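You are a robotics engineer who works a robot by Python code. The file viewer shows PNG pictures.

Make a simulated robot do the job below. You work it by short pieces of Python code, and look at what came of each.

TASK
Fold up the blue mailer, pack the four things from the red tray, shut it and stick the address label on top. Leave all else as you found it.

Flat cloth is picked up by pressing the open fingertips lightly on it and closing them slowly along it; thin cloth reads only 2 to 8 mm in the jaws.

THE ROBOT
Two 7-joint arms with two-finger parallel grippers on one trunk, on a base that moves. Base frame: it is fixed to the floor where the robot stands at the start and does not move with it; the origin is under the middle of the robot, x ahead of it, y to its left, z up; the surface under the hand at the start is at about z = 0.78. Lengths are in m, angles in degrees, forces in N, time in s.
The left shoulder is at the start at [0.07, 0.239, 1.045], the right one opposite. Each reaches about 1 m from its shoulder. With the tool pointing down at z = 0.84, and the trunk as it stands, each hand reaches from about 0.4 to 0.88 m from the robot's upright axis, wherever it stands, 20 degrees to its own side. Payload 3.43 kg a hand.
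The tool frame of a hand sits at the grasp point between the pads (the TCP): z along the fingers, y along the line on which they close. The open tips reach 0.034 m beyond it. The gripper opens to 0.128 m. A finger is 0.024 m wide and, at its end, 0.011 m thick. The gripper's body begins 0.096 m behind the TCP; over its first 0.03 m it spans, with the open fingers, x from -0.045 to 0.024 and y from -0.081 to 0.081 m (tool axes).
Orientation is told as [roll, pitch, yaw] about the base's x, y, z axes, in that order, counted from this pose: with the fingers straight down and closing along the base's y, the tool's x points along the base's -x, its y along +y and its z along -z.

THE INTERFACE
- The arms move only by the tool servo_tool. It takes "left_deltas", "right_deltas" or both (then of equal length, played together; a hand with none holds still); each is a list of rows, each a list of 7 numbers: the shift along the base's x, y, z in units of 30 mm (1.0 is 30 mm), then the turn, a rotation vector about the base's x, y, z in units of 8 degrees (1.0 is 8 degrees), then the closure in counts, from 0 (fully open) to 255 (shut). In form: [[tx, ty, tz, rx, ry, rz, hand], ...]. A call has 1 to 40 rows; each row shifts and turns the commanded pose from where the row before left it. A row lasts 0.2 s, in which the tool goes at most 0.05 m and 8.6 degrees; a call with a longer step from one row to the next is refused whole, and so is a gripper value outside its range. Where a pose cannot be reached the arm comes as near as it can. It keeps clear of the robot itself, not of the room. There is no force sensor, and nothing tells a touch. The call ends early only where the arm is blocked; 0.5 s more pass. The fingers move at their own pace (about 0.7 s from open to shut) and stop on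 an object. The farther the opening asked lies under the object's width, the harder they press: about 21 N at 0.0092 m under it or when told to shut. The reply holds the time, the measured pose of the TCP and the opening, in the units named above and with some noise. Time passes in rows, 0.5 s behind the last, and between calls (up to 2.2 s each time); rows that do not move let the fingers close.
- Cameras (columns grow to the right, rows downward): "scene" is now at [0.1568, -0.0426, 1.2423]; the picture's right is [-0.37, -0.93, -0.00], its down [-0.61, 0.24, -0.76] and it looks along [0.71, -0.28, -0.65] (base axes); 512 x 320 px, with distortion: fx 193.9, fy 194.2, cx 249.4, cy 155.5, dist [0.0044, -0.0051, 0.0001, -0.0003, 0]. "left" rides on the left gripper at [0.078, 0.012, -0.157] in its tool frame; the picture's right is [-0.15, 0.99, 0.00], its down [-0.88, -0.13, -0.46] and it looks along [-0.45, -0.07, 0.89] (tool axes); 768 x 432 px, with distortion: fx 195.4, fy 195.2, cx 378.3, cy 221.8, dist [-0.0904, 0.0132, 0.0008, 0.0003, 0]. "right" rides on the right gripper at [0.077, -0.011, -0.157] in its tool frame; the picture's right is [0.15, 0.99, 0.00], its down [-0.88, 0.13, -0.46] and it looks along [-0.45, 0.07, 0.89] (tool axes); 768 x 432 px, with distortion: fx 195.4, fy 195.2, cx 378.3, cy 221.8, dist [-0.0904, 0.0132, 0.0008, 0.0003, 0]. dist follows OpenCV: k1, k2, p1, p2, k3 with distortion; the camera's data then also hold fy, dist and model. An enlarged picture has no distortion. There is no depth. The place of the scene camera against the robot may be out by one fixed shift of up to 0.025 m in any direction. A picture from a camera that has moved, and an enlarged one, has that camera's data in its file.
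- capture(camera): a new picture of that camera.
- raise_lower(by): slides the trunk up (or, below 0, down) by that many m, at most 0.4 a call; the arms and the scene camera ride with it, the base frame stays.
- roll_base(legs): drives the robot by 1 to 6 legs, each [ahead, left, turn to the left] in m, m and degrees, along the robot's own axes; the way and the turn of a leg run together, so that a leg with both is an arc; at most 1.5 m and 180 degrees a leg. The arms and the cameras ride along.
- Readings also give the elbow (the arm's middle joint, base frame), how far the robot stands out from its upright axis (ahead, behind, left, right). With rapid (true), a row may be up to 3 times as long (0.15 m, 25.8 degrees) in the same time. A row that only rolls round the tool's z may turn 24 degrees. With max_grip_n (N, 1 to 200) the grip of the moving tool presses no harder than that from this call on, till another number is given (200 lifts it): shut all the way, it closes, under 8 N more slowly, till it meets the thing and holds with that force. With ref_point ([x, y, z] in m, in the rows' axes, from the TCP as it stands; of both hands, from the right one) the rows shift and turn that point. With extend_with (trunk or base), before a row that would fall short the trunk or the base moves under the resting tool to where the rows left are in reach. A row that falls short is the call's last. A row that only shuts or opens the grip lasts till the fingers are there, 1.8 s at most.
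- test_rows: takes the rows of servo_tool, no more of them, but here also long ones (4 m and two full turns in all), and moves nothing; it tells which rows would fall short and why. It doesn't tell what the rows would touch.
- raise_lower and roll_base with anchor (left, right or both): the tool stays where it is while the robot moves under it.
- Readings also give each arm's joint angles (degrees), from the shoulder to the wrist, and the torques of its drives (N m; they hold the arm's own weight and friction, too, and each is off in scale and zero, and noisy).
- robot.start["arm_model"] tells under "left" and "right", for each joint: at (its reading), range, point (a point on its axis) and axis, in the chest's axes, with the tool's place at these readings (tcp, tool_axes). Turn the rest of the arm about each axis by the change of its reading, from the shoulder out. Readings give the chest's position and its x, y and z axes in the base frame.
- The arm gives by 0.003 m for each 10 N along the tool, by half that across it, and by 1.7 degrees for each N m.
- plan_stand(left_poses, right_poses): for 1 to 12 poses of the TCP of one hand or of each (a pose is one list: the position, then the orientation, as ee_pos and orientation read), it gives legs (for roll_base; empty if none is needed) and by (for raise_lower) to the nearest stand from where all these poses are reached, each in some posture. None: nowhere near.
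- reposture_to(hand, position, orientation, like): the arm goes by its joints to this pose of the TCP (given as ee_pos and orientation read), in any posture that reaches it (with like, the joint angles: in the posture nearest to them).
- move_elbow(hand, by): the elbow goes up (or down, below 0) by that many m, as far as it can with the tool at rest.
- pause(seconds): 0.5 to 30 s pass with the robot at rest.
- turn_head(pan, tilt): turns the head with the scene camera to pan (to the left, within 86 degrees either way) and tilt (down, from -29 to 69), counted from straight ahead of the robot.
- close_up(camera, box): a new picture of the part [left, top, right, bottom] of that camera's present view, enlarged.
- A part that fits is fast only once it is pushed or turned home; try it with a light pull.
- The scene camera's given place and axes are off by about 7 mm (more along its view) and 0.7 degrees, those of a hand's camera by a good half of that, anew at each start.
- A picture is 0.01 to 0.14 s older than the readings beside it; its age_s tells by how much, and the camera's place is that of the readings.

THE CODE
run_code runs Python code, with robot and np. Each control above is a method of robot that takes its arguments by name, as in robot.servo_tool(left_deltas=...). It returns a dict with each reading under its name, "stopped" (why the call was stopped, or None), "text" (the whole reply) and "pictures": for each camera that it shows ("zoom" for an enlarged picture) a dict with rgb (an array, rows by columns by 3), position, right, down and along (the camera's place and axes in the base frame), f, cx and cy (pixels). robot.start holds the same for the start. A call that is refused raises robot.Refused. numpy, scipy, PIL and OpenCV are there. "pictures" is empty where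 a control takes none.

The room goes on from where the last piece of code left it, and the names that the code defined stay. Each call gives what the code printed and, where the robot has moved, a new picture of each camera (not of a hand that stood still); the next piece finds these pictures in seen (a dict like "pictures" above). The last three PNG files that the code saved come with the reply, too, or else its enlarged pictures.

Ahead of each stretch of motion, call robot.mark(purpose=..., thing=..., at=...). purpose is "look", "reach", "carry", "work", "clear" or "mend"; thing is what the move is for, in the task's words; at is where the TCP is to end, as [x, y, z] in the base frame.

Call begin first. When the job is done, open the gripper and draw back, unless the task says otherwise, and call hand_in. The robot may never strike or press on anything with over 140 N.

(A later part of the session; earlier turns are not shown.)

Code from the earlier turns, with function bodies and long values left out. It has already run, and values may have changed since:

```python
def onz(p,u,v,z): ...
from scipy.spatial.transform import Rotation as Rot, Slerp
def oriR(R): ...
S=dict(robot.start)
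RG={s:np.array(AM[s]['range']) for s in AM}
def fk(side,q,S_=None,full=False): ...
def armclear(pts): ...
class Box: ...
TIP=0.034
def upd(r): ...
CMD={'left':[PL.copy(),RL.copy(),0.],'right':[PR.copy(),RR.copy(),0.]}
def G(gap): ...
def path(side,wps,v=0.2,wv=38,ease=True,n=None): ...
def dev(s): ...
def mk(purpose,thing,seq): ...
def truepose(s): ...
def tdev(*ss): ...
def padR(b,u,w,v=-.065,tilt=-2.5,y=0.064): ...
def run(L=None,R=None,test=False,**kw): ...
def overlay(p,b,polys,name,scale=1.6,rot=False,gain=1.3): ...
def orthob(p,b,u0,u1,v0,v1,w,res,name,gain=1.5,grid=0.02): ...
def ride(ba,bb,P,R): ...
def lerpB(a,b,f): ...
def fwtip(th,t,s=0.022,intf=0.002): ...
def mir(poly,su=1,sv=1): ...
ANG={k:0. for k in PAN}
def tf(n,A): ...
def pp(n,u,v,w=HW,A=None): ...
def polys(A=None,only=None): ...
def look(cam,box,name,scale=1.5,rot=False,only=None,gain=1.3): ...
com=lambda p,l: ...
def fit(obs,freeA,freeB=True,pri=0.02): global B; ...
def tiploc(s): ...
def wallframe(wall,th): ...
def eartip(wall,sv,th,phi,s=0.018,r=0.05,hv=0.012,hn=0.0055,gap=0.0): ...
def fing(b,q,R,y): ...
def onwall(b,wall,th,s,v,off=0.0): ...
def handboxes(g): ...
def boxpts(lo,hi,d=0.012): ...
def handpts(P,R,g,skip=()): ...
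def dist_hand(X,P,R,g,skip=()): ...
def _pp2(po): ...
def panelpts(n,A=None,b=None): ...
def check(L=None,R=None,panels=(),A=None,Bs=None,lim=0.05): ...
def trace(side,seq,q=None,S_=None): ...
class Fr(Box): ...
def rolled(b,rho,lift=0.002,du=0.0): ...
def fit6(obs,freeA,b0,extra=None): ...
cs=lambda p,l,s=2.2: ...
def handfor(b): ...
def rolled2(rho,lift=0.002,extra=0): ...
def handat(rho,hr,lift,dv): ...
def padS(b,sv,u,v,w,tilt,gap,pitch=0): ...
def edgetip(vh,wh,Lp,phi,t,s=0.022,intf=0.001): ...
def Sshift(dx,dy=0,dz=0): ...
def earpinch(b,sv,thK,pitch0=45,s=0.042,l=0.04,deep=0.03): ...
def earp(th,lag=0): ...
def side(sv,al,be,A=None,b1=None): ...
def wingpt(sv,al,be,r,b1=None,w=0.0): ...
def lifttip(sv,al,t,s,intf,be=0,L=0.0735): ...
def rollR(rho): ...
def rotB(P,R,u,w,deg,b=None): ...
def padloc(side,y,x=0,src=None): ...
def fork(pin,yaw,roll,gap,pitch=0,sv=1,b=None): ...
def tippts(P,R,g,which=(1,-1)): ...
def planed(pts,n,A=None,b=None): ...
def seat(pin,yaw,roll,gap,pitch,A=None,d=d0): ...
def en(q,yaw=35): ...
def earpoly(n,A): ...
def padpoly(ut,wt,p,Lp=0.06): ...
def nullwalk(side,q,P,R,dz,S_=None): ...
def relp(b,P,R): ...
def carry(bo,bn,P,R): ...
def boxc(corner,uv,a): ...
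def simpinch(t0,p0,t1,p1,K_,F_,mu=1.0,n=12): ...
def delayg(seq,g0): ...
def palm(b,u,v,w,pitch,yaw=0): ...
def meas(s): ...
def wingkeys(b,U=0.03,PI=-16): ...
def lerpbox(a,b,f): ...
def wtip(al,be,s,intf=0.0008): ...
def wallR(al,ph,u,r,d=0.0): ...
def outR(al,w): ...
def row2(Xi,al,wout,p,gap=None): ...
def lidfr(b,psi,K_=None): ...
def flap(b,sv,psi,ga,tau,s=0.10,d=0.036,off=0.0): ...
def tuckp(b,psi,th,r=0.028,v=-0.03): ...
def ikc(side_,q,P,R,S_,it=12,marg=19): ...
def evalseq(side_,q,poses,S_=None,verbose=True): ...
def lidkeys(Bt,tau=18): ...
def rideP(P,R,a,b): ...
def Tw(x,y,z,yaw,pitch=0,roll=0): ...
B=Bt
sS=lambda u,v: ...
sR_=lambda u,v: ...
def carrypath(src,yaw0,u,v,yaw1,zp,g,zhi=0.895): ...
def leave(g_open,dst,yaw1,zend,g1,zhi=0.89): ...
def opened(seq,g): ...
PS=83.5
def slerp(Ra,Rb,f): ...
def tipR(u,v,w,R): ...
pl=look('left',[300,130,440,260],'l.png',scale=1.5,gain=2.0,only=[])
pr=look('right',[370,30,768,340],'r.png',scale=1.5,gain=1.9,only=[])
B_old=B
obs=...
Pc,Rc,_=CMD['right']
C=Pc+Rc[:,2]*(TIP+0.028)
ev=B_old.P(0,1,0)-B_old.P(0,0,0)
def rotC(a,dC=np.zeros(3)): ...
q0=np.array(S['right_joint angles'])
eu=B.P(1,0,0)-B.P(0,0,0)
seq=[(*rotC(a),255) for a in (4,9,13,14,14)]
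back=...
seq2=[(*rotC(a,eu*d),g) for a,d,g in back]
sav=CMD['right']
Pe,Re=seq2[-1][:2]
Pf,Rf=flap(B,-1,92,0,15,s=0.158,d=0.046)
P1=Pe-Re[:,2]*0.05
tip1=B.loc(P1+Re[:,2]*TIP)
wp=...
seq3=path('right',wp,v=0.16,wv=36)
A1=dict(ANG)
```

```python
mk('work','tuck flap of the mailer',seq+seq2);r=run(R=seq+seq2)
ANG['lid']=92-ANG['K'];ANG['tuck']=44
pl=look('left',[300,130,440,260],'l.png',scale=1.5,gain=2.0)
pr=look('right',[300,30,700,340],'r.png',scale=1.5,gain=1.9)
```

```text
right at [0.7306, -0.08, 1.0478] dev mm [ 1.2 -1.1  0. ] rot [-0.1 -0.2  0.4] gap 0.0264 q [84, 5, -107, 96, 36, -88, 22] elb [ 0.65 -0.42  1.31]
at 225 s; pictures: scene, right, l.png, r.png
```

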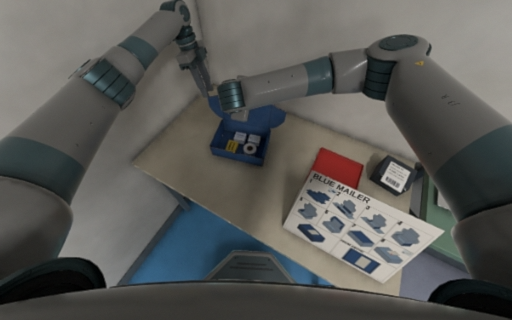

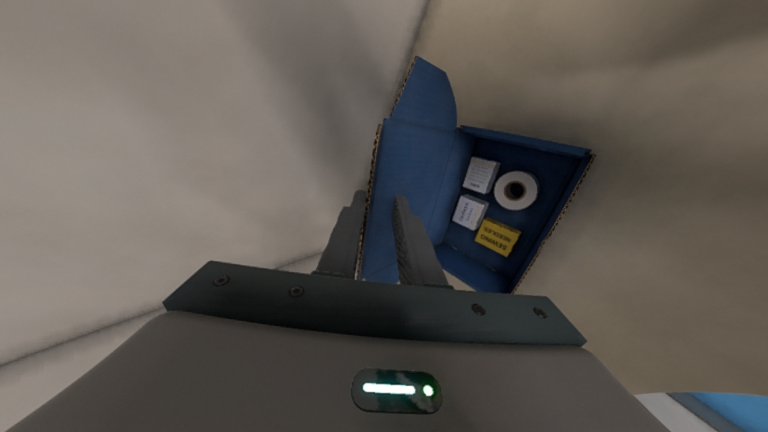

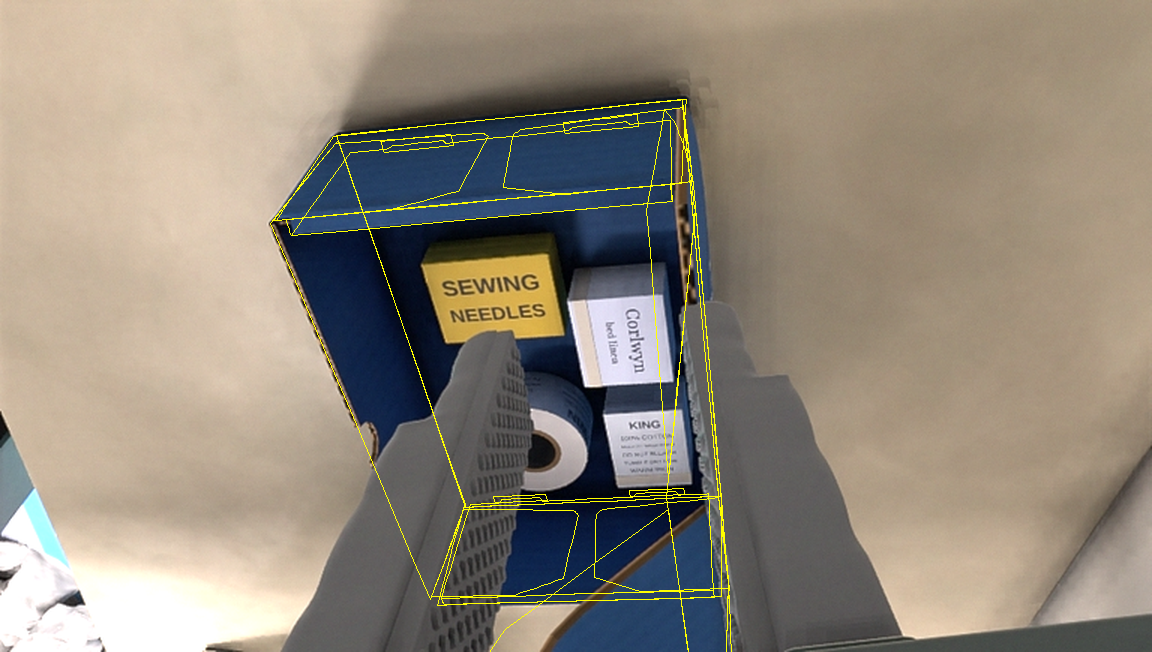

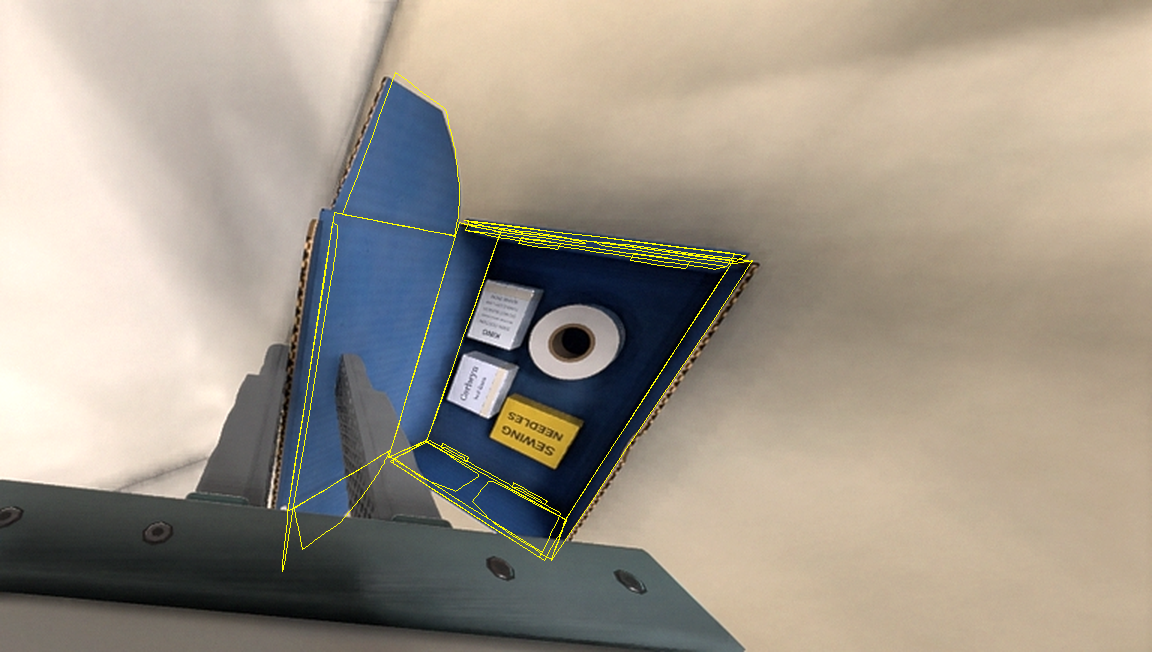

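```python
Pf,Rf=flap(B,-1,88,0,15,s=0.158,d=0.046)
wp=[(P1,Re,G(0.035)),(*tipR(tip1[0]-0.004,-0.075,tip1[2]+0.02,slerp(Re,Rf,0.3)),G(0.035)),(*tipR(tip1[0]+0.018,-0.135,tip1[2]+0.010,slerp(Re,Rf,0.65)),G(0.035)),(*tipR(0.078,-0.155,0.255,slerp(Re,Rf,0.92)),G(0.035)),(Pf,Rf,G(0.035))]
seq3=path('right',wp,v=0.16,wv=36)
Lq=[tuple(CMD['left'])]*4+path('left',[(*flap(B,1,88,0,15,s=0.152,d=0.046),G(0.035))],n=len(seq3)-4)
check(Lq,seq3,panels=('dL','dR'),lim=0.06)
if run(Lq,seq3,test=True):
    mk('reach','dust flaps of the mailer',seq3);r=run(Lq,seq3)
ANG['lid']=88-ANG['K'];ANG['tuck']=38
pl=look('left',[290,110,450,280],'l.png',scale=1.5,gain=2.0)
pr=look('right',[300,110,460,280],'r.png',scale=1.5,gain=1.9)
ps=look('scene',[170,60,320,190],'s.png',scale=2.2,gain=1.4)
```

```text
{'L-wall': (0.042, 0, ''), 'L-dL': (0.024, 9, 'tip'), 'R-dR': (0.029, 9, 'tip')}
 pred left [ 72.  19. -57.  44.  74. -95. -82.] elb [0.42 0.14 1.26] min wall,card [0.103 0.499] err 0.0
 pred right [ 80.  26. -88.  75.  91. -74. -30.] elb [ 0.67 -0.56  1.31] min wall,card [0.409 0.218] err 0.0
10 rows: every row is in reach
left at [0.7605, 0.1193, 1.0375] dev mm [ 1.6  2.2 -2.3] rot [-0.2  0.1 -0.3] gap 0.0348 q [72, 19, -58, 43, 75, -94, -83] elb [0.42 0.14 1.26]
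right at [0.8051, -0.2022, 1.0484] dev mm [-0.9 -1.2  2.6] rot [-0.2 -0.2 -0. ] gap 0.0344 q [80, 26, -87, 76, 90, -74, -30] elb [ 0.67 -0.57  1.31]
at 229 s; pictures: scene, right, left, l.png, r.png, s.png
```

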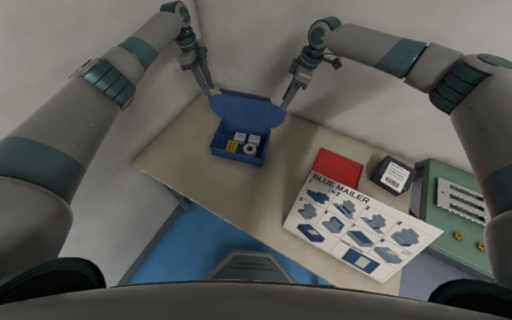

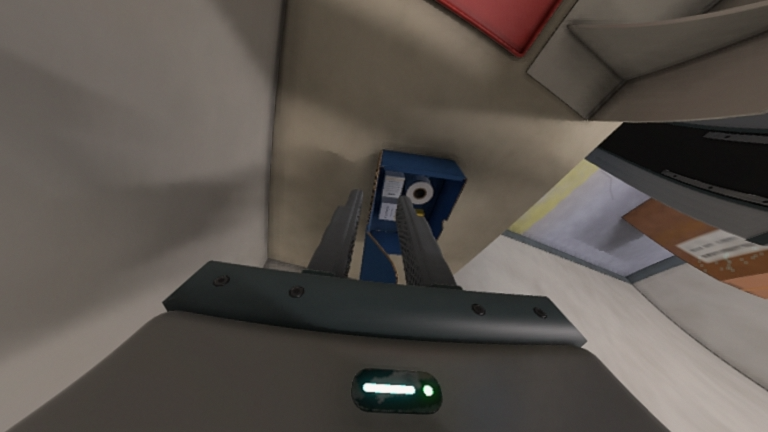

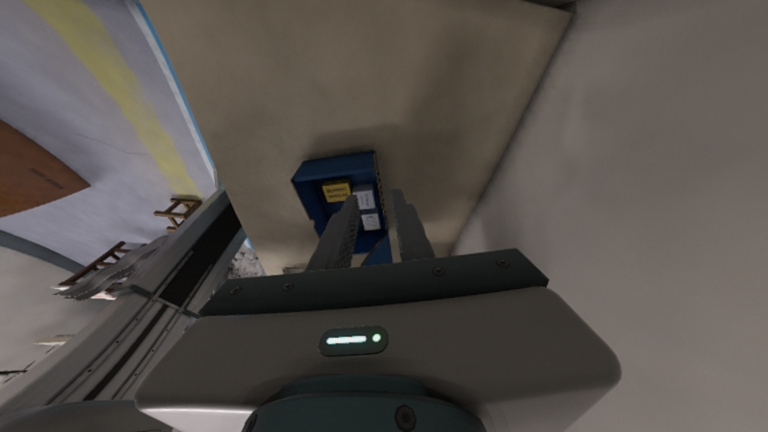

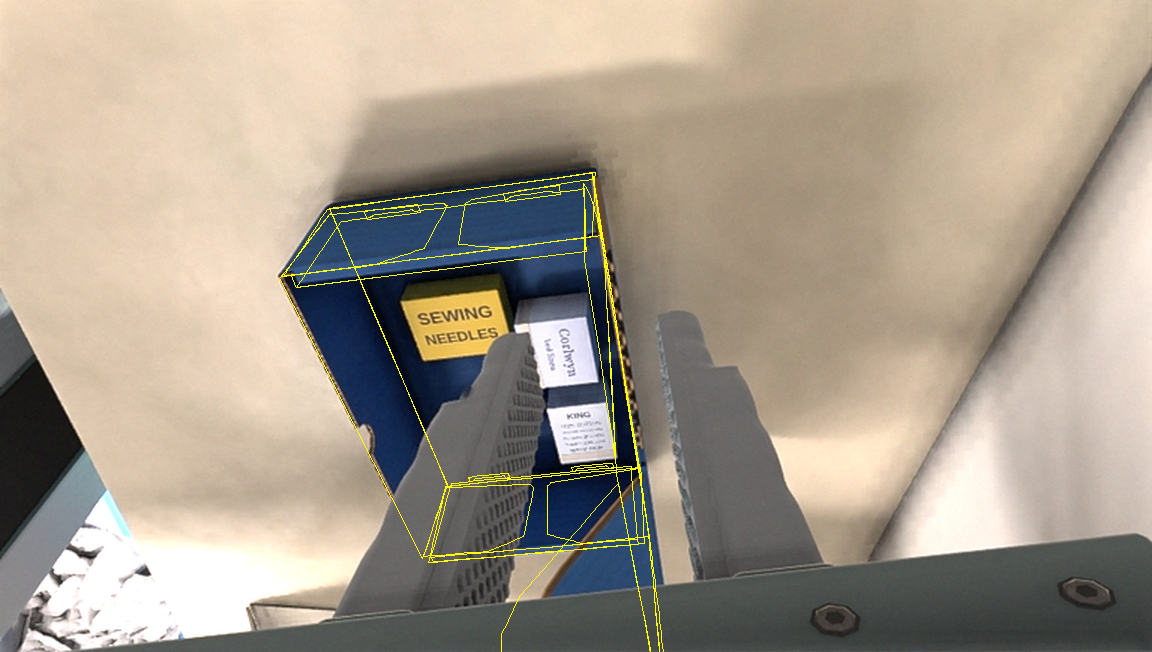

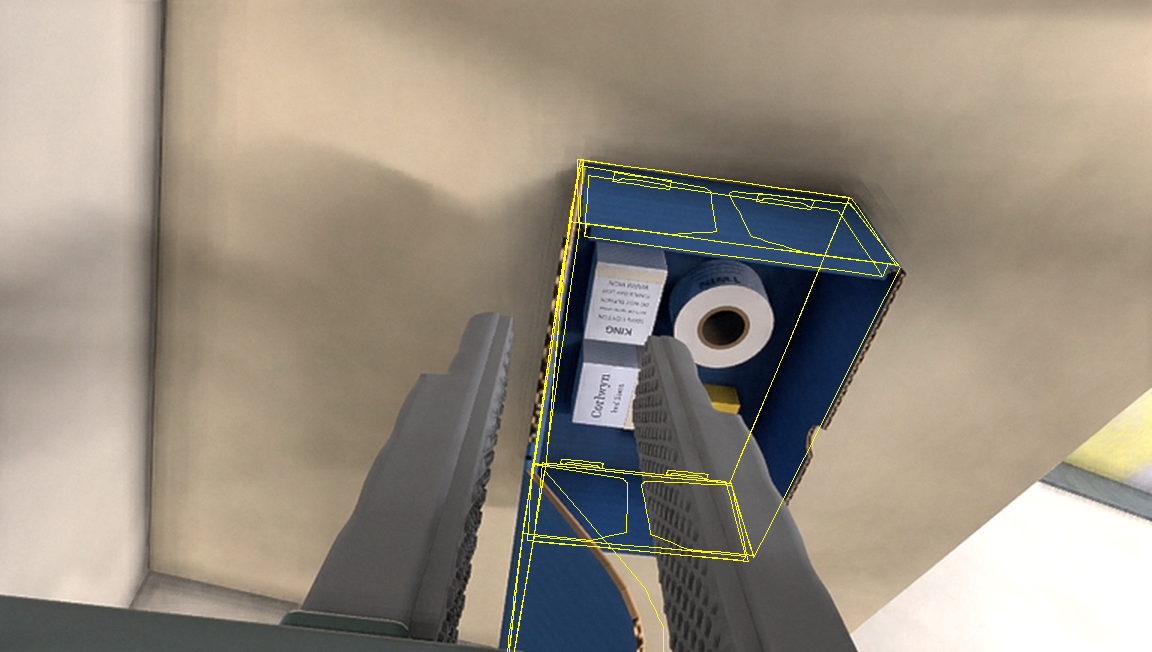

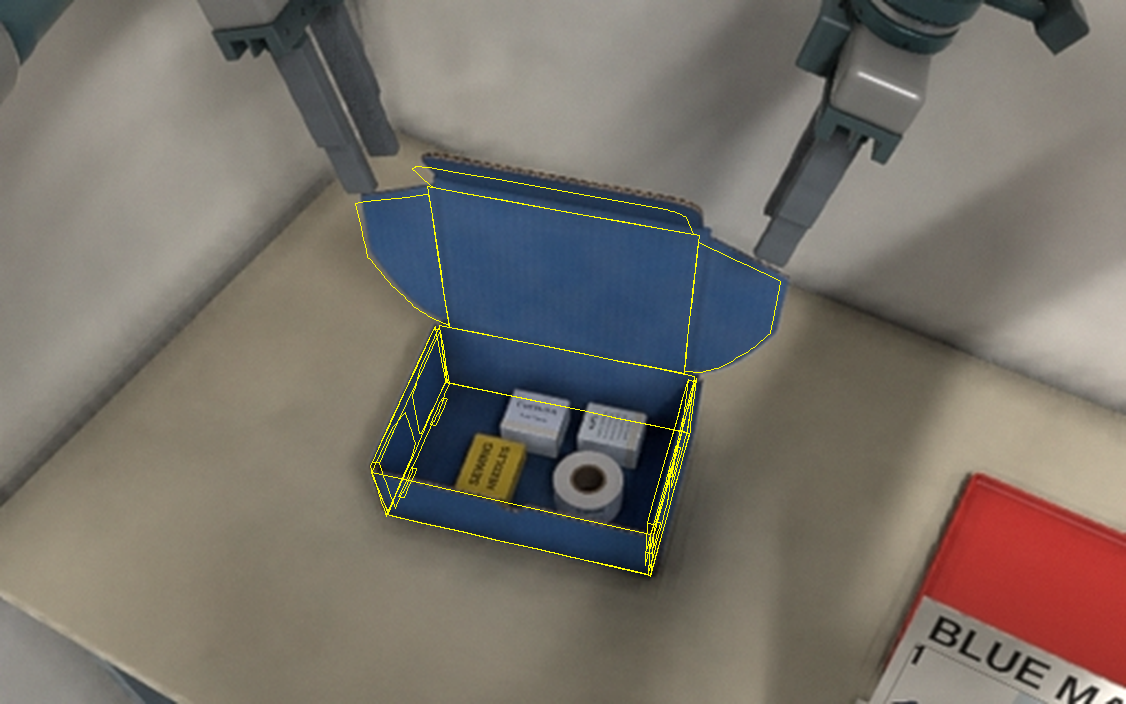

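```python
obs=com(pl,[((597,173),'base',(0.078,0.1175,0)),((331,208),'base',(-0.078,0.1175,0)),((283,276),'F',(-0.1495,0.1155)),((609,252),'dL',(0.271,0.171)),((641,466),'lid',(0.3,0.106))])
obs+=com(pr,[((566,240),'dR',(0.271,-0.171)),((531,470),'lid',(0.3,-0.106)),((581,160),'base',(0.078,-0.1175,0)),((850,198),'base',(-0.078,-0.1175,0)),((903,271),'F',(-0.1495,-0.1155)),((620,572),'tuck',(0.352,-0.1005))])
obs+=cs(ps,[((436,155),'tuck',(0.3665,0.083)),((686,200),'tuck',(0.3665,-0.083)),((362,195),'dL',(0.271,0.171)),((788,277),'dR',(0.271,-0.171)),((437,325),'K',(0.1495,0.1155)),((700,378),'K',(0.1495,-0.1155))])
fit(obs,['lid','F','K','tuck'])
print('psi',ANG['lid']+ANG['K'])
overlay(pl,B,polys(),'l.png',1.5,False,2.0);overlay(pr,B,polys(),'r.png',1.5,False,1.9);overlay(ps,B,polys(),'s.png',2.2,False,1.4)
```

```text
B [ 0.6951 -0.0551] 7.74 {'lid': -1.6, 'F': 85.6, 'K': 86.5, 'tuck': 37.5} res mm [ 0.7  0.7  0.8  2.3  2.5  3.   4.9  1.8  1.4  1.2  4.2  0.3 14.5  2.2  3.5  3.3  3.6]
psi 84.92867489986077
at 229 s; pictures: l.png, r.png, s.png
```

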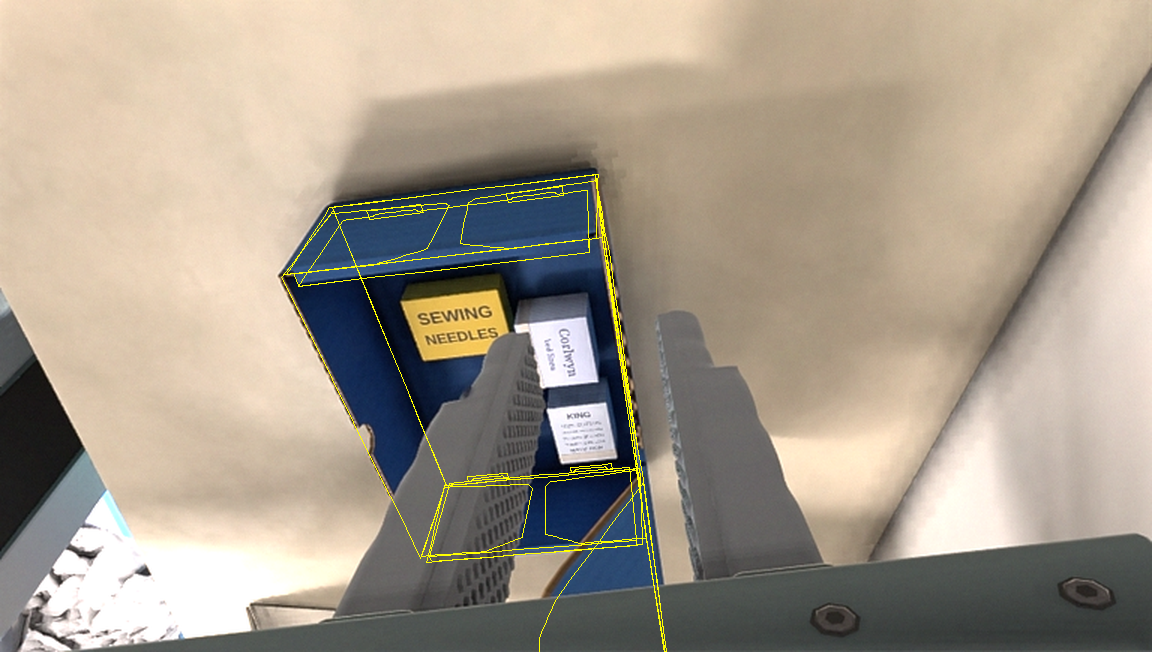

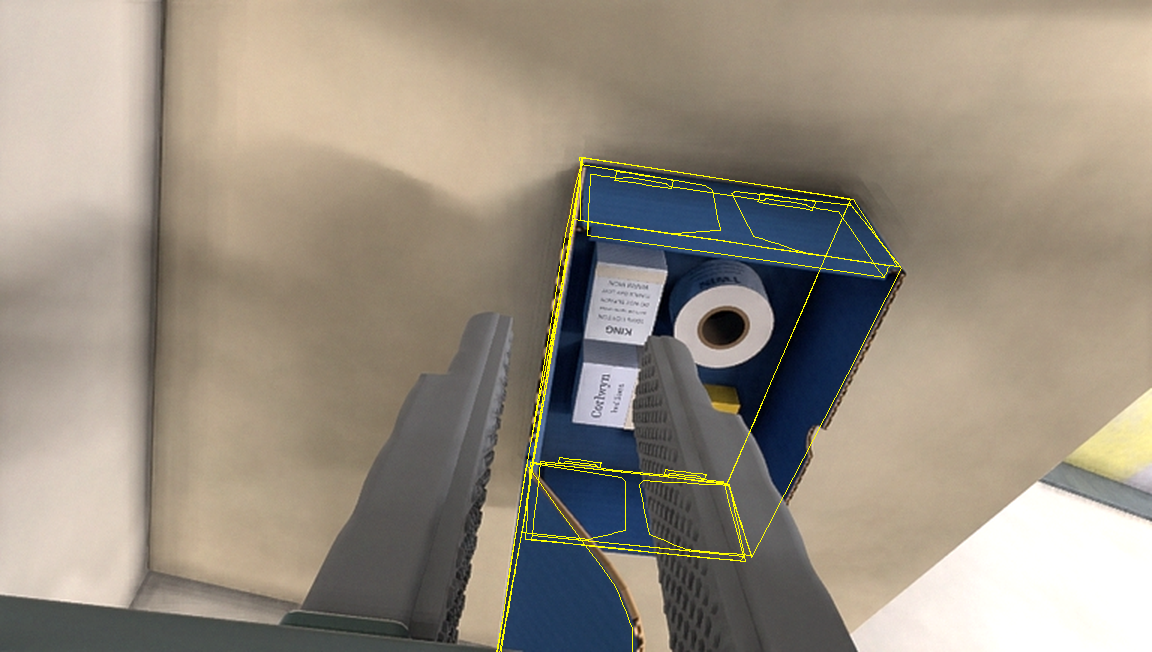

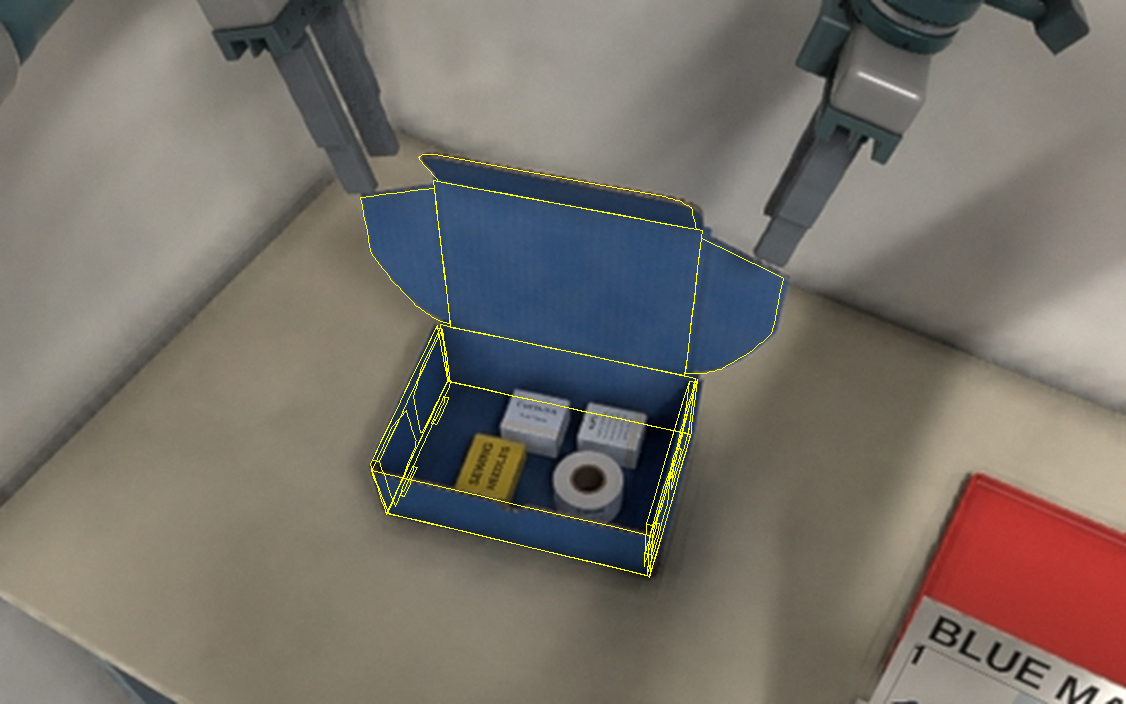

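```python
for p,l in((pl,[((609,252),'dL',(0.271,0.171)),((641,466),'lid',(0.3,0.106))]),(pr,[((566,240),'dR',(0.271,-0.171)),((531,470),'lid',(0.3,-0.106))])):
    for ob,n,q in com(p,l):
        X=B.P(*pp(n,*q));print(n,B.loc(onz(*ob,X[2])).round(4),B.loc(X).round(4))
PS=85
ANG['K']=85.0;ANG['lid']=0
def both(ps_,ga,s=0.104,d=0.042,g=255,tau=15,b=None): return (*flap(b or B,1,ps_,ga,tau,s,d),g),(*flap(b or B,-1,ps_,ga,tau,s,d),g)
gas=np.cumsum([3.5]+[7]*13+[2.5]);print(gas)
fold=[both(PS+5*(g/97)**2,g) for g in gas]
pss=np.r_[90+np.cumsum([3,6,6.5,6.5,6.5,6.5,6.5,6,5,3])];print(pss)
swing=[both(p_,97) for p_ in pss]
a,b_=both(PS,0,g=G(0.026))
La=path('left',[a],v=0.12);Ra=path('right',[b_],v=0.12,n=len(La))
Ls=La+[f[0] for f in fold+swing];Rs=Ra+[f[1] for f in fold+swing]
As=[dict(ANG)]*len(La)+[{**ANG,'lid':5*(g/97)**2,'dL':g,'dR':g} for g in gas]+[{**ANG,'lid':p_-85,'dL':97,'dR':97} for p_ in pss]
check(Ls,Rs,panels=('tuck','lid','sL','sR','F'),A=As,lim=0.08)
run(Ls,Rs,test=True)
qL,_=evalseq('left',np.array(S['left_joint angles']),[x[:2] for x in Ls[len(La)-1::4]+Ls[-1:]])
qR,_=evalseq('right',np.array(S['right_joint angles']),[x[:2] for x in Rs[len(La)-1::4]+Rs[-1:]])
```

```text
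dL [0.0917 0.1736 0.1952] [0.0917 0.171  0.1952]
lid [0.0943 0.1096 0.2241] [0.0943 0.106  0.2241]
dR [ 0.0914 -0.1676  0.1952] [ 0.0917 -0.171   0.1952]
lid [ 0.0926 -0.0994  0.2241] [ 0.0943 -0.106   0.2241]
[ 3.5 10.5 17.5 24.5 31.5 38.5 45.5 52.5 59.5 66.5 73.5 80.5 87.5 94.5 97. ]
[ 93.   99.  105.5 112.  118.5 125.  131.5 137.5 142.5 145.5]
{'L-R': (0.024, 28, 'body'), 'L-wall': (0.043, 1, ''), 'L-table(body)': (0.046, 28, ''), 'L-tuck': (0.013, 28, 'fin'), 'L-lid': (0.029, 28, 'tip'), 'L-sL': (0.009, 28, 'tip'), 'L-F': (0.028, 28, 'fin'), 'R-table(body)': (0.046, 28, ''), 'R-tuck': (0.013, 28, 'fin'), 'R-lid': (0.029, 28, 'tip'), 'R-sR': (0.009, 28, 'tip'), 'R-F': (0.028, 28, 'fin')}
 pred left [ 11.  34. -47. 106. -30. -40.  75.] elb [0.09 0.13 1.01] min wall,card [0.104 0.311] err 0.0
 pred right [  60.    3. -123.   94.   -2. -108.  135.] elb [ 0.59 -0.43  1.15] min wall,card [0.44 0.01] err 0.0
29 rows: every row is in reach
   l [ 74   9 -60  19  74 -90 -95] elb [0.46 0.08 1.27] wr [0.78 0.18 1.22] clr [ 0.1   0.45 16.86 -0.  ] hand wall 0.04 tab 0.17
   l [ 66  21 -58  52  71 -89 -54] elb [0.39 0.15 1.22] wr [0.73 0.16 1.22] clr [ 0.12  0.5  26.14 -0.  ] hand wall 0.07 tab 0.17
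   l [ 61  27 -56  71  64 -87 -15] elb [0.36 0.18 1.19] wr [0.69 0.12 1.22] clr [ 0.13  0.48 28.   -0.  ] hand wall 0.15 tab 0.18
   l [ 57  27 -56  83  53 -89  21] elb [0.34 0.17 1.17] wr [0.66 0.07 1.22] clr [ 0.14  0.43 25.77 -0.  ] hand wall 0.19 tab 0.18
   l [ 53  26 -55  90  44 -91  42] elb [0.33 0.17 1.15] wr [0.64 0.03 1.21] clr [ 0.14  0.39 24.34 -0.  ] hand wall 0.21 tab 0.17
   l [ 35  36 -55 111  17 -70  55] elb [0.21 0.19 1.09] wr [0.5  0.01 1.12] clr [ 0.13  0.33 33.49 -0.  ] hand wall 0.23 tab 0.14
   l [ 14  35 -49 107 -24 -43  72] elb [0.11 0.15 1.02] wr [ 0.41 -0.    0.99] clr [ 0.18  0.31 37.41 -0.  ] hand wall 0.25 tab 0.06
   l [ 12  34 -47 105 -31 -39  75] elb [0.1  0.13 1.01] wr [ 0.4  -0.    0.97] clr [ 0.2   0.31 39.49 -0.  ] hand wall 0.25 tab 0.05
   r [ 75  23 -87  67  92 -72 -35] elb [ 0.67 -0.54  1.27] wr [ 0.84 -0.26  1.22] clr [ 0.53  0.22 42.77 -0.  ] hand wall 0.08 tab 0.17
   r [ 76  25 -90  79  83 -68   1] elb [ 0.67 -0.56  1.28] wr [ 0.79 -0.25  1.22] clr [ 0.53  0.23 46.59 -0.  ] hand wall 0.12 tab 0.17
   r [ 77  24 -92  87  72 -71  41] elb [ 0.67 -0.55  1.28] wr [ 0.74 -0.23  1.22] clr [ 0.51  0.22 44.23 -0.  ] hand wall 0.16 tab 0.18
   r [ 76  19 -93  88  64 -79  75] elb [ 0.67 -0.51  1.27] wr [ 0.69 -0.18  1.22] clr [ 0.47  0.2  36.45 -0.  ] hand wall 0.21 tab 0.18
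   r [ 75  15 -93  89  58 -84  97] elb [ 0.66 -0.49  1.26] wr [ 0.66 -0.15  1.21] clr [ 0.44  0.19 30.91 -0.  ] hand wall 0.24 tab 0.17
   r [  70   12 -107  103   26  -94  121] elb [ 0.64 -0.47  1.22] wr [ 0.52 -0.17  1.12] clr [ 0.48  0.1  21.09 -0.  ] hand wall 0.28 tab 0.14
   r [  62    5 -121   96    0 -106  134] elb [ 0.6  -0.43  1.15] wr [ 0.44 -0.18  0.99] clr [ 0.5   0.02  8.82 -0.  ] hand wall 0.31 tab 0.06
   r [  60    4 -123   94   -3 -107  135] elb [ 0.59 -0.43  1.14] wr [ 0.43 -0.18  0.97] clr [ 0.5   0.01  7.71 -0.  ] hand wall 0.31 tab 0.05
at 229 s; pictures: scene
```

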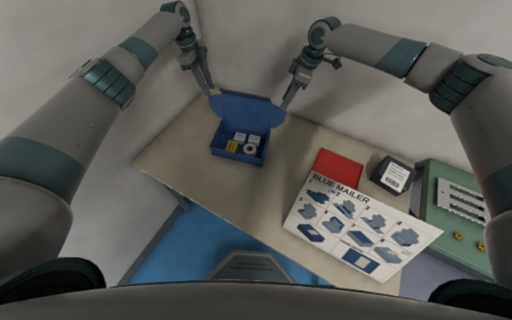

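```python
evv=B.P(0,1,0)-B.P(0,0,0)
B=Box(B.c[0]+evv[0]*0.0038,B.c[1]+evv[1]*0.0038,8.0)
fold=[both(PS+5*(g/97)**2,g) for g in gas];swing=[both(p_,97) for p_ in pss]
qf,_=evalseq('right',np.array(S['right_joint angles']),[both(PS,0)[1][:2]]+[f[1][:2] for f in fold],verbose=False)
for dz in(0.06,0.10,0.13):
    q2,pts=nullwalk('right',qf,*fold[-1][1][:2],dz);print(dz,q2.round(),pts[3].round(3))
    evalseq('right',q2,[f[1][:2] for f in swing[2::3]+swing[-1:]])
# whole null space at the end pose
qe,_=evalseq('right',qf,[f[1][:2] for f in swing],verbose=False)
for dz in(0.02,0.04,0.06,0.08,0.1):
    q2,pts=nullwalk('right',qe,*swing[-1][1][:2],dz);print(dz,q2.round(),pts[3].round(3),np.round(armclear(pts),3))
print(S.get('trunk travel'))
print([k for k in S.keys()])
```

```text
0.06 [  85.   13. -107.   85.   71.  -73.   98.] [ 0.668 -0.467  1.329]
   r [  85   11 -115   98   50  -77  120] elb [ 0.66 -0.46  1.32] wr [ 0.59 -0.16  1.18] clr [ 0.46  0.18 32.46 -0.  ] hand wall 0.27 tab 0.16
   r [  79    5 -124  103   28  -91  139] elb [ 0.64 -0.41  1.27] wr [ 0.49 -0.17  1.09] clr [ 0.48  0.11 22.69 -0.  ] hand wall 0.29 tab 0.12
   r [  70   -2 -133   96   13 -104  147] elb [ 0.6  -0.38  1.2 ] wr [ 0.44 -0.18  0.99] clr [ 0.49  0.05 10.61 -0.  ] hand wall 0.31 tab 0.06
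   r [  67   -2 -134   93    9 -106  147] elb [ 0.6  -0.38  1.19] wr [ 0.43 -0.18  0.97] clr [ 0.5   0.04  8.71 -0.  ] hand wall 0.31 tab 0.05
0.1 [  91.   10. -117.   85.   77.  -65.  100.] [ 0.667 -0.451  1.367]
   r [  91    7 -124   98   55  -69  126] elb [ 0.66 -0.43  1.37] wr [ 0.59 -0.16  1.18] clr [ 0.46  0.19 23.02 -0.  ] hand wall 0.27 tab 0.16
   r [  84    0 -132  103   33  -87  146] elb [ 0.64 -0.38  1.31] wr [ 0.49 -0.17  1.09] clr [ 0.48  0.13 15.21 -0.  ] hand wall 0.29 tab 0.12
   r [  73   -5 -138   96   18 -103  152] elb [ 0.6  -0.36  1.22] wr [ 0.44 -0.18  0.99] clr [ 0.49  0.07  8.87 -0.  ] hand wall 0.31 tab 0.06
   r [  69   -5 -137   93   13 -106  151] elb [ 0.6  -0.36  1.2 ] wr [ 0.43 -0.18  0.97] clr [ 0.5   0.06  9.45 -0.  ] hand wall 0.31 tab 0.05
0.13 [  96.    8. -125.   85.   83.  -59.  101.] [ 0.662 -0.433  1.399]
   r [  96    4 -131   98   58  -63  130] elb [ 0.65 -0.41  1.4 ] wr [ 0.59 -0.16  1.18] clr [ 0.46  0.2  15.69 -0.  ] hand wall 0.27 tab 0.16
   r [  88   -3 -137  103   36  -84  151] elb [ 0.63 -0.36  1.33] wr [ 0.49 -0.17  1.09] clr [ 0.48  0.13 10.46 -0.  ] hand wall 0.29 tab 0.12
   r [  74   -7 -140   96   20 -102  155] elb [ 0.6  -0.35  1.23] wr [ 0.44 -0.18  0.99] clr [ 0.49  0.08  6.69 -0.  ] hand wall 0.31 tab 0.06
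   r [  70   -5 -138   93   15 -105  152] elb [ 0.59 -0.36  1.21] wr [ 0.43 -0.18  0.97] clr [ 0.5   0.06  8.52 -0.  ] hand wall 0.31 tab 0.05
0.02 [  64.    0. -129.   93.    4. -107.  142.] [ 0.595 -0.399  1.17 ] [0.496 0.028]
0.04 [  68.   -3. -134.   93.   10. -106.  147.] [ 0.596 -0.379  1.189] [0.496 0.045]
0.06 [  70.   -6. -139.   93.   15. -105.  152.] [ 0.594 -0.357  1.208] [0.496 0.061]
0.08 [  74.  -10. -145.   93.   22. -103.  159.] [ 0.588 -0.33   1.23 ] [0.496 0.08 ]
0.1 [  75.  -12. -147.   93.   25. -102.  162.] [ 0.583 -0.317  1.24 ] [0.494 0.09 ]
None
['stopped', 'text', 't', 'left_ee_pos', 'left_orientation', 'left_finger_gap', 'left_joint angles', 'left_joint torques', 'left_elbow', 'right_ee_pos', 'right_orientation', 'right_finger_gap', 'right_joint angles', 'right_joint torques', 'right_elbow', 'trunk travel left (down, up)', 'robot x, y, heading', 'stands out', 'chest position', 'chest axes', 'head pan, tilt', 'pictures', 'arm_model', "left joints allow a turn about the tool's z of", "right joints allow a turn about the tool's z of"]
at 229 s; pictures: none, as the robot has not moved
```

```python
a,b_=both(PS,0,g=G(0.026))
La=path('left',[a],v=0.12);Ra=path('right',[b_],v=0.12,n=len(La))
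La+=[(*La[-1][:2],255)];Ra+=[(*Ra[-1][:2],255)]
if run(La,Ra,test=True):
    mk('reach','dust flaps of the mailer',Ra);run(La,Ra)
    if 0.0005<S['left_finger_gap']<0.005 and 0.0005<S['right_finger_gap']<0.005:
        Ls=[f[0] for f in fold];Rs=[f[1] for f in fold]
        if run(Ls,Rs,test=True):
            mk('work','dust flaps of the mailer',Rs);run(Ls,Rs)
            ANG.update(lid=5,dL=97,dR=97)
pl=look('left',[200,30,600,330],'l.png',scale=1.5,gain=2.0)
pr=look('right',[170,30,570,330],'r.png',scale=1.5,gain=1.9)
ps=look('scene',[170,60,320,190],'s.png',scale=2.2,gain=1.4)
```

```text
pred left [ 73.  12. -60.  25.  74. -91. -92.] elb [0.45 0.09 1.26] min wall,card [0.1   0.464] err 0.0
 pred right [ 76.  22. -87.  67.  92. -72. -35.] elb [ 0.67 -0.54  1.27] min wall,card [0.525 0.22 ] err 0.0
5 rows: every row is in reach
left at [0.7699, 0.1197, 0.9905] dev mm [ 3.3  2.6 -0.8] rot [-0.3  0.1  0. ] gap 0.002 q [75, 9, -59, 18, 73, -90, -96] elb [0.46 0.08 1.28]
right at [0.8098, -0.1932, 0.9905] dev mm [-0.5  0.2 -0.8] rot [ 0.3 -0.1  0.1] gap 0.0021 q [76, 23, -88, 67, 92, -72, -35] elb [ 0.66 -0.55  1.27]
 pred left [ 54.  25. -53.  87.  46. -94.  40.] elb [0.34 0.16 1.15] min wall,card [0.1   0.399] err 0.0
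 pred right [ 76.  15. -93.  86.  62. -83.  94.] elb [ 0.66 -0.48  1.27] min wall,card [0.436 0.201] err 0.0
15 rows: every row is in reach
left at [0.7127, 0.0529, 0.9915] dev mm [-0.1  0.9 -0.4] rot [ 0.3  0.2 -0.1] gap 0.002 q [54, 25, -54, 87, 46, -93, 40] elb [0.34 0.16 1.16]
right at [0.7413, -0.1461, 0.9917] dev mm [ 0.7 -0.5 -0.2] rot [-0.3  0.2  0.2] gap 0.0021 q [75, 14, -91, 86, 61, -85, 93] elb [ 0.66 -0.49  1.27]
at 234 s; pictures: scene, right, left, l.png, r.png, s.png
```

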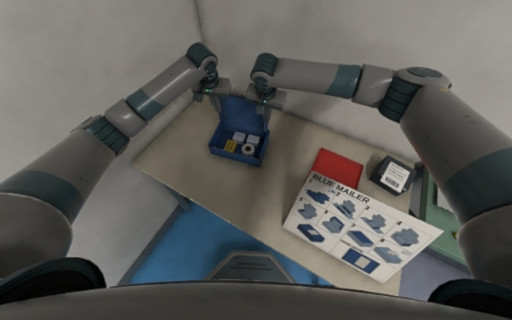

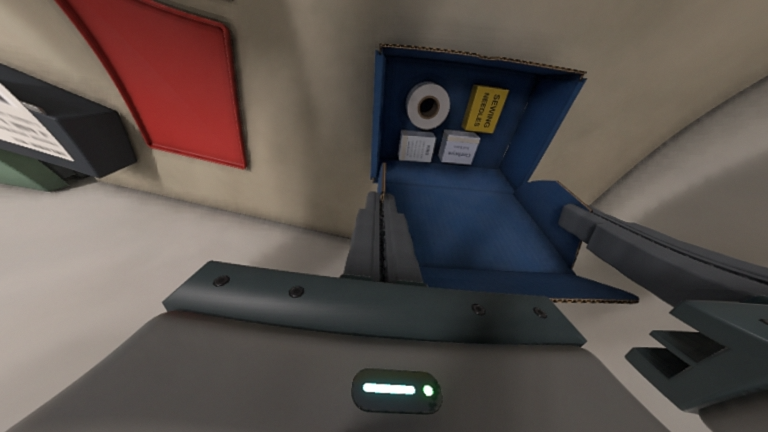

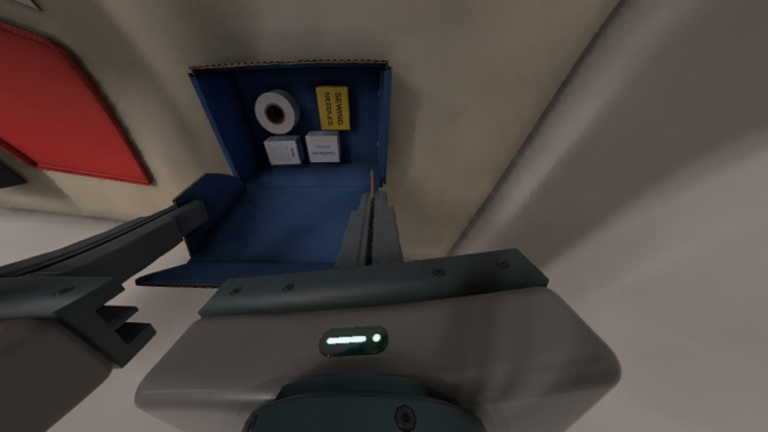

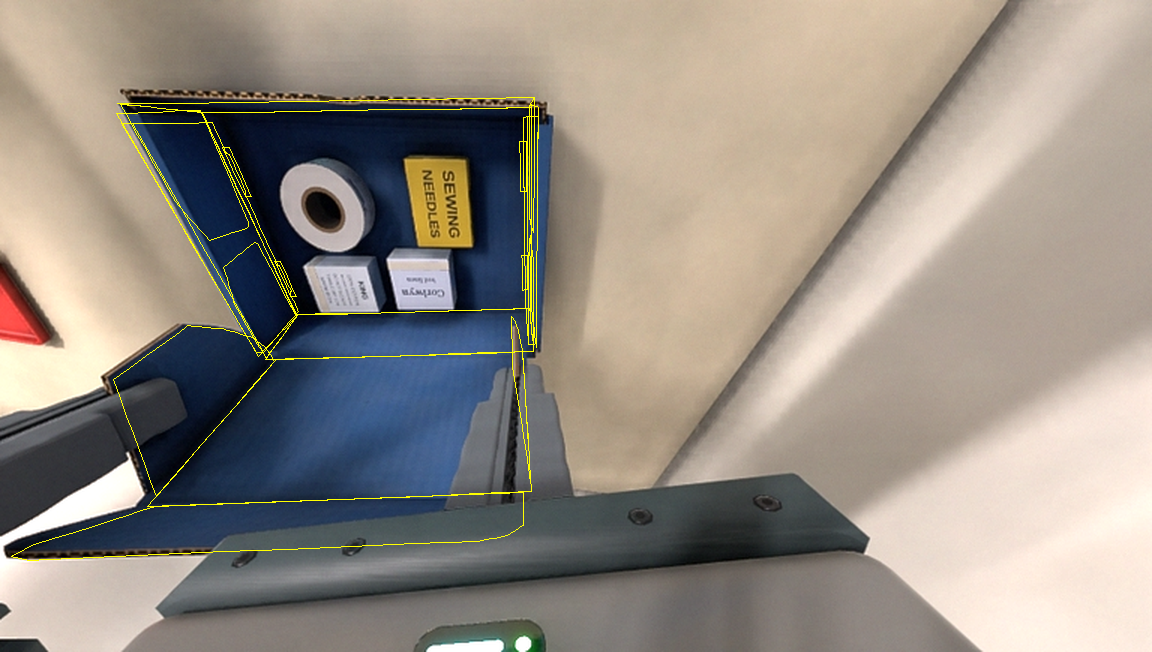

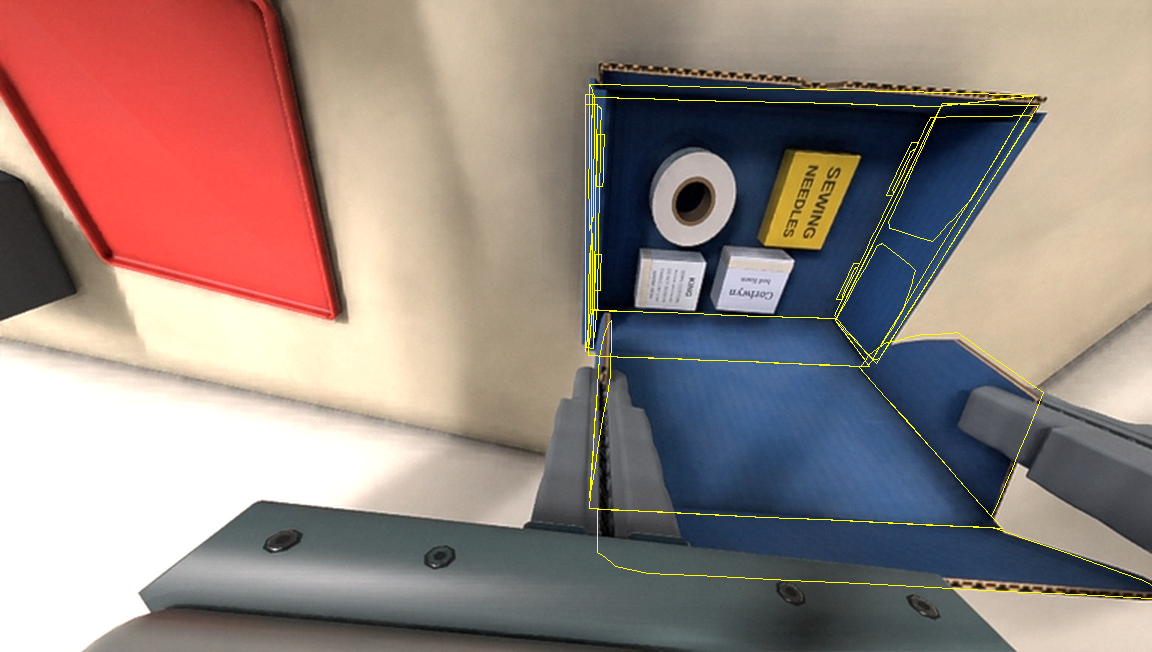

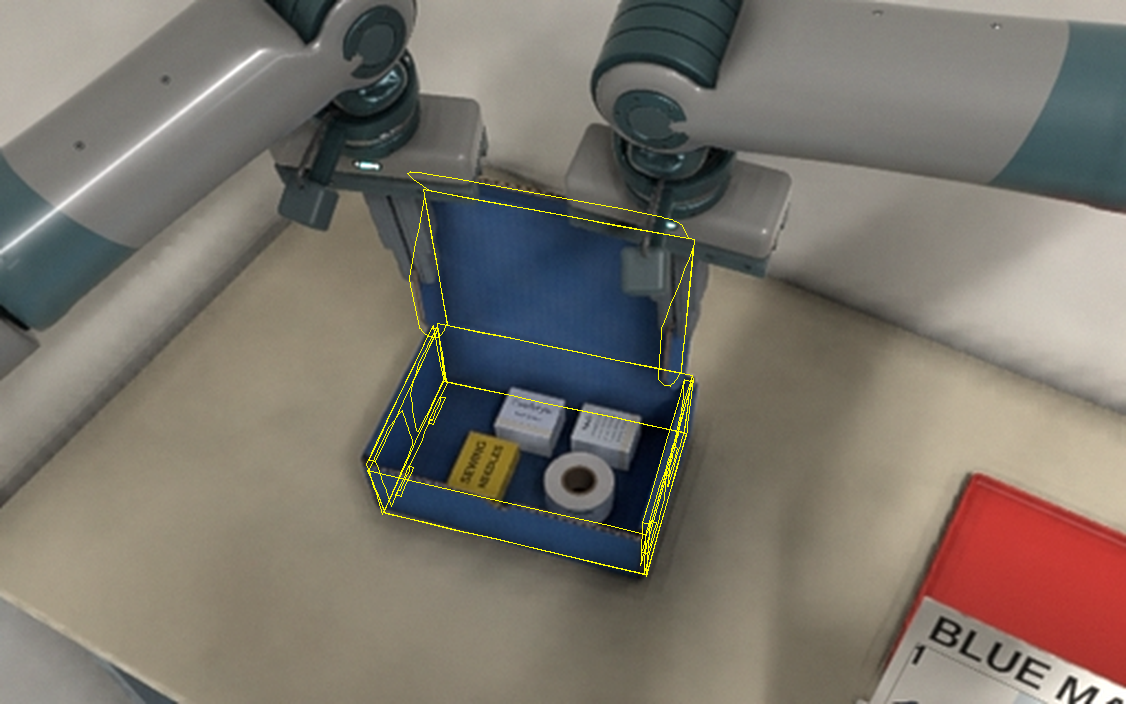

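```python
obs=com(pl,[((123,93),'F',(-0.1495,-0.1155)),((544,104),'F',(-0.1495,0.1155)),((297,314),'base',(0.075,-0.1085,0.003)),((539,351),'oL',(0.078,0.1925)),((150,503),'lid',(0.3,-0.106))])
obs+=com(pr,[((601,66),'F',(-0.1495,-0.1155)),((1045,100),'F',(-0.1495,0.1155)),((838,320),'base',(0.075,0.1085,0.003)),((584,349),'oR',(0.078,-0.1925)),((998,529),'lid',(0.3,0.106))])
fit(obs,['lid','F','K'])
print('psi',ANG['lid']+ANG['K'])
H,es,en_,ev=lidfr(B,90)
PL0,RL0,_=CMD['left'];PR0,RR0,_=CMD['right']
def rotH(P,R,a,g=255):
    Rr=Rot.from_rotvec(-ev*np.radians(a)).as_matrix();return H+Rr@(P-H),Rr@R,g
robot.mark(purpose='work',thing='lid of the mailer',at=np.round(PR0,3).tolist())
upd(robot.move_elbow(hand='right',by=0.08));dev('right')
aa=np.cumsum([3,6,6.5,6.5,6.5,6.5,6.5,6,5,3])
Ls=[rotH(PL0,RL0,a) for a in aa];Rs=[rotH(PR0,RR0,a) for a in aa]
p0=ANG['lid']
As=[{**ANG,'lid':p0+a} for a in aa]
check(Ls,Rs,panels=('tuck','sL','sR','F'),A=As,lim=0.06)
run(Ls,Rs,test=True)
_=evalseq('right',np.array(S['right_joint angles']),[x[:2] for x in Rs[1::2]])
```

```text
B [ 0.6936 -0.048 ] 6.5 {'lid': 15.1, 'F': 84.8, 'K': 77.8} res mm [0.4 1.3 7.  1.1 0.5 2.4 0.4 7.5 2.7 0.5]
psi 92.91506115293441
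right at [0.7396, -0.1471, 0.9912] dev mm [-1.  -1.5 -0.7] rot [-0.3  0.2  0.2] gap 0.0021 q [88, 12, -111, 86, 73, -70, 99] elb [ 0.67 -0.47  1.35]
{'L-R': (0.024, 9, 'body'), 'L-table(body)': (0.036, 9, ''), 'L-tuck': (0.012, 0, 'fin'), 'L-sL': (0.003, 9, 'tip'), 'L-F': (0.019, 9, 'fin'), 'R-table(body)': (0.041, 9, ''), 'R-tuck': (0.008, 0, 'fin'), 'R-sR': (0.005, 9, 'tip'), 'R-F': (0.025, 9, 'fin')}
 pred left [ 10.  33. -44. 103. -30. -36.  74.] elb [0.09 0.13 1.01] min wall,card [0.126 0.319] err 0.0
 pred right [  70.   -7. -139.   92.   17. -105.  152.] elb [ 0.59 -0.35  1.21] min wall,card [0.438 0.066] err 0.0
10 rows: every row is in reach
   r [  88   11 -115   94   61  -71  113] elb [ 0.67 -0.45  1.35] wr [ 0.62 -0.15  1.2 ] clr [ 0.45  0.21 31.55 -0.  ] hand wall 0.26 tab 0.16
   r [  86    7 -122  101   45  -79  130] elb [ 0.66 -0.43  1.33] wr [ 0.55 -0.16  1.15] clr [ 0.46  0.16 25.46 -0.  ] hand wall 0.28 tab 0.14
   r [  81    2 -128  102   31  -89  142] elb [ 0.64 -0.4   1.29] wr [ 0.49 -0.17  1.09] clr [ 0.48  0.12 18.88 -0.  ] hand wall 0.29 tab 0.12
   r [  74   -3 -134   97   20 -100  148] elb [ 0.61 -0.37  1.23] wr [ 0.45 -0.17  1.01] clr [ 0.49  0.08 13.21 -0.  ] hand wall 0.31 tab 0.09
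   r [  68   -4 -136   91   13 -105  148] elb [ 0.59 -0.37  1.19] wr [ 0.43 -0.18  0.96] clr [ 0.49  0.05  9.63 -0.  ] hand wall 0.31 tab 0.04
at 235 s; pictures: scene
```

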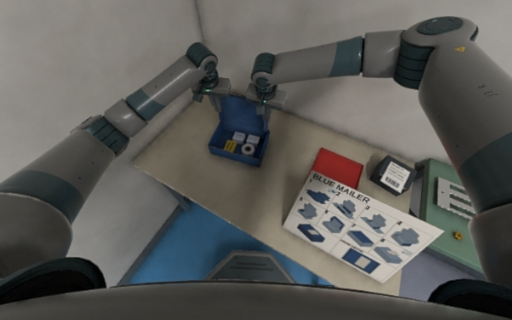

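```python
ANG['K']=85.0;ANG['lid']=5
fit(obs,['lid','F']);print('psi',ANG['lid']+ANG['K'])
H,es,en_,ev=lidfr(B,90)
p0=ANG['lid'];ps0=p0+ANG['K']
tot=145-ps0
aa=np.cumsum([3,6,6.5,6.5,6.5,6.5,6.5,6,5,3]);aa=aa*tot/aa[-1]
Ls=[rotH(PL0,RL0,a) for a in aa];Rs=[rotH(PR0,RR0,a) for a in aa]
As=[{**ANG,'lid':p0+a} for a in aa]
check(Ls,Rs,panels=('tuck','sL','sR','F'),A=As,lim=0.06)
if 88<ps0<93 and run(Ls,Rs,test=True):
    mk('work','lid of the mailer',Rs);run(Ls,Rs);ANG['lid']=p0+aa[-1]
    print(armclear(fk('right',np.array(S['right_joint angles']),S,True)[2]))
pl=look('left',[100,0,668,432],'l.png',scale=1.5,gain=2.0)
pr=look('right',[100,0,668,432],'r.png',scale=1.5,gain=1.9)
ps=look('scene',[170,60,320,190],'s.png',scale=2.2,gain=1.4)
```

```text
B [ 0.6936 -0.048 ] 6.5 {'lid': 4.7, 'F': 84.8} res mm [0.4 1.3 7.  1.1 1.5 2.3 0.4 7.5 2.7 1.4]
psi 89.68292073859864
{'L-R': (0.024, 9, 'body'), 'L-table(body)': (0.045, 9, ''), 'L-tuck': (0.015, 0, 'fin'), 'L-sL': (0.008, 9, 'tip'), 'L-F': (0.026, 9, 'fin'), 'R-table(body)': (0.05, 9, ''), 'R-tuck': (0.011, 0, 'fin'), 'R-sR': (0.013, 9, 'tip'), 'R-F': (0.032, 9, 'fin')}
 pred left [ 10.  34. -45. 105. -28. -37.  73.] elb [0.09 0.13 1.01] min wall,card [0.125 0.321] err 0.0
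 pred right [  71.   -7. -139.   94.   17. -106.  152.] elb [ 0.59 -0.35  1.21] min wall,card [0.438 0.072] err 0.0
10 rows: every row is in reach
left at [0.6207, 0.0433, 0.8891] dev mm [-2.8  1.4 -0.7] rot [-0.  -0.3  0.1] gap 0.002 q [9, 33, -43, 104, -29, -36, 72] elb [0.08 0.13 1.01]
right at [0.6475, -0.157, 0.8951] dev mm [-1.5 -0.9  1. ] rot [-0.4 -0.  -0.4] gap 0.0021 q [65, -1, -130, 94, 7, -108, 142] elb [ 0.59 -0.39  1.18]
(np.float64(0.4895907651179812), np.float64(0.03985488377388093))
at 238 s; pictures: scene, right, left, l.png, r.png, s.png
```

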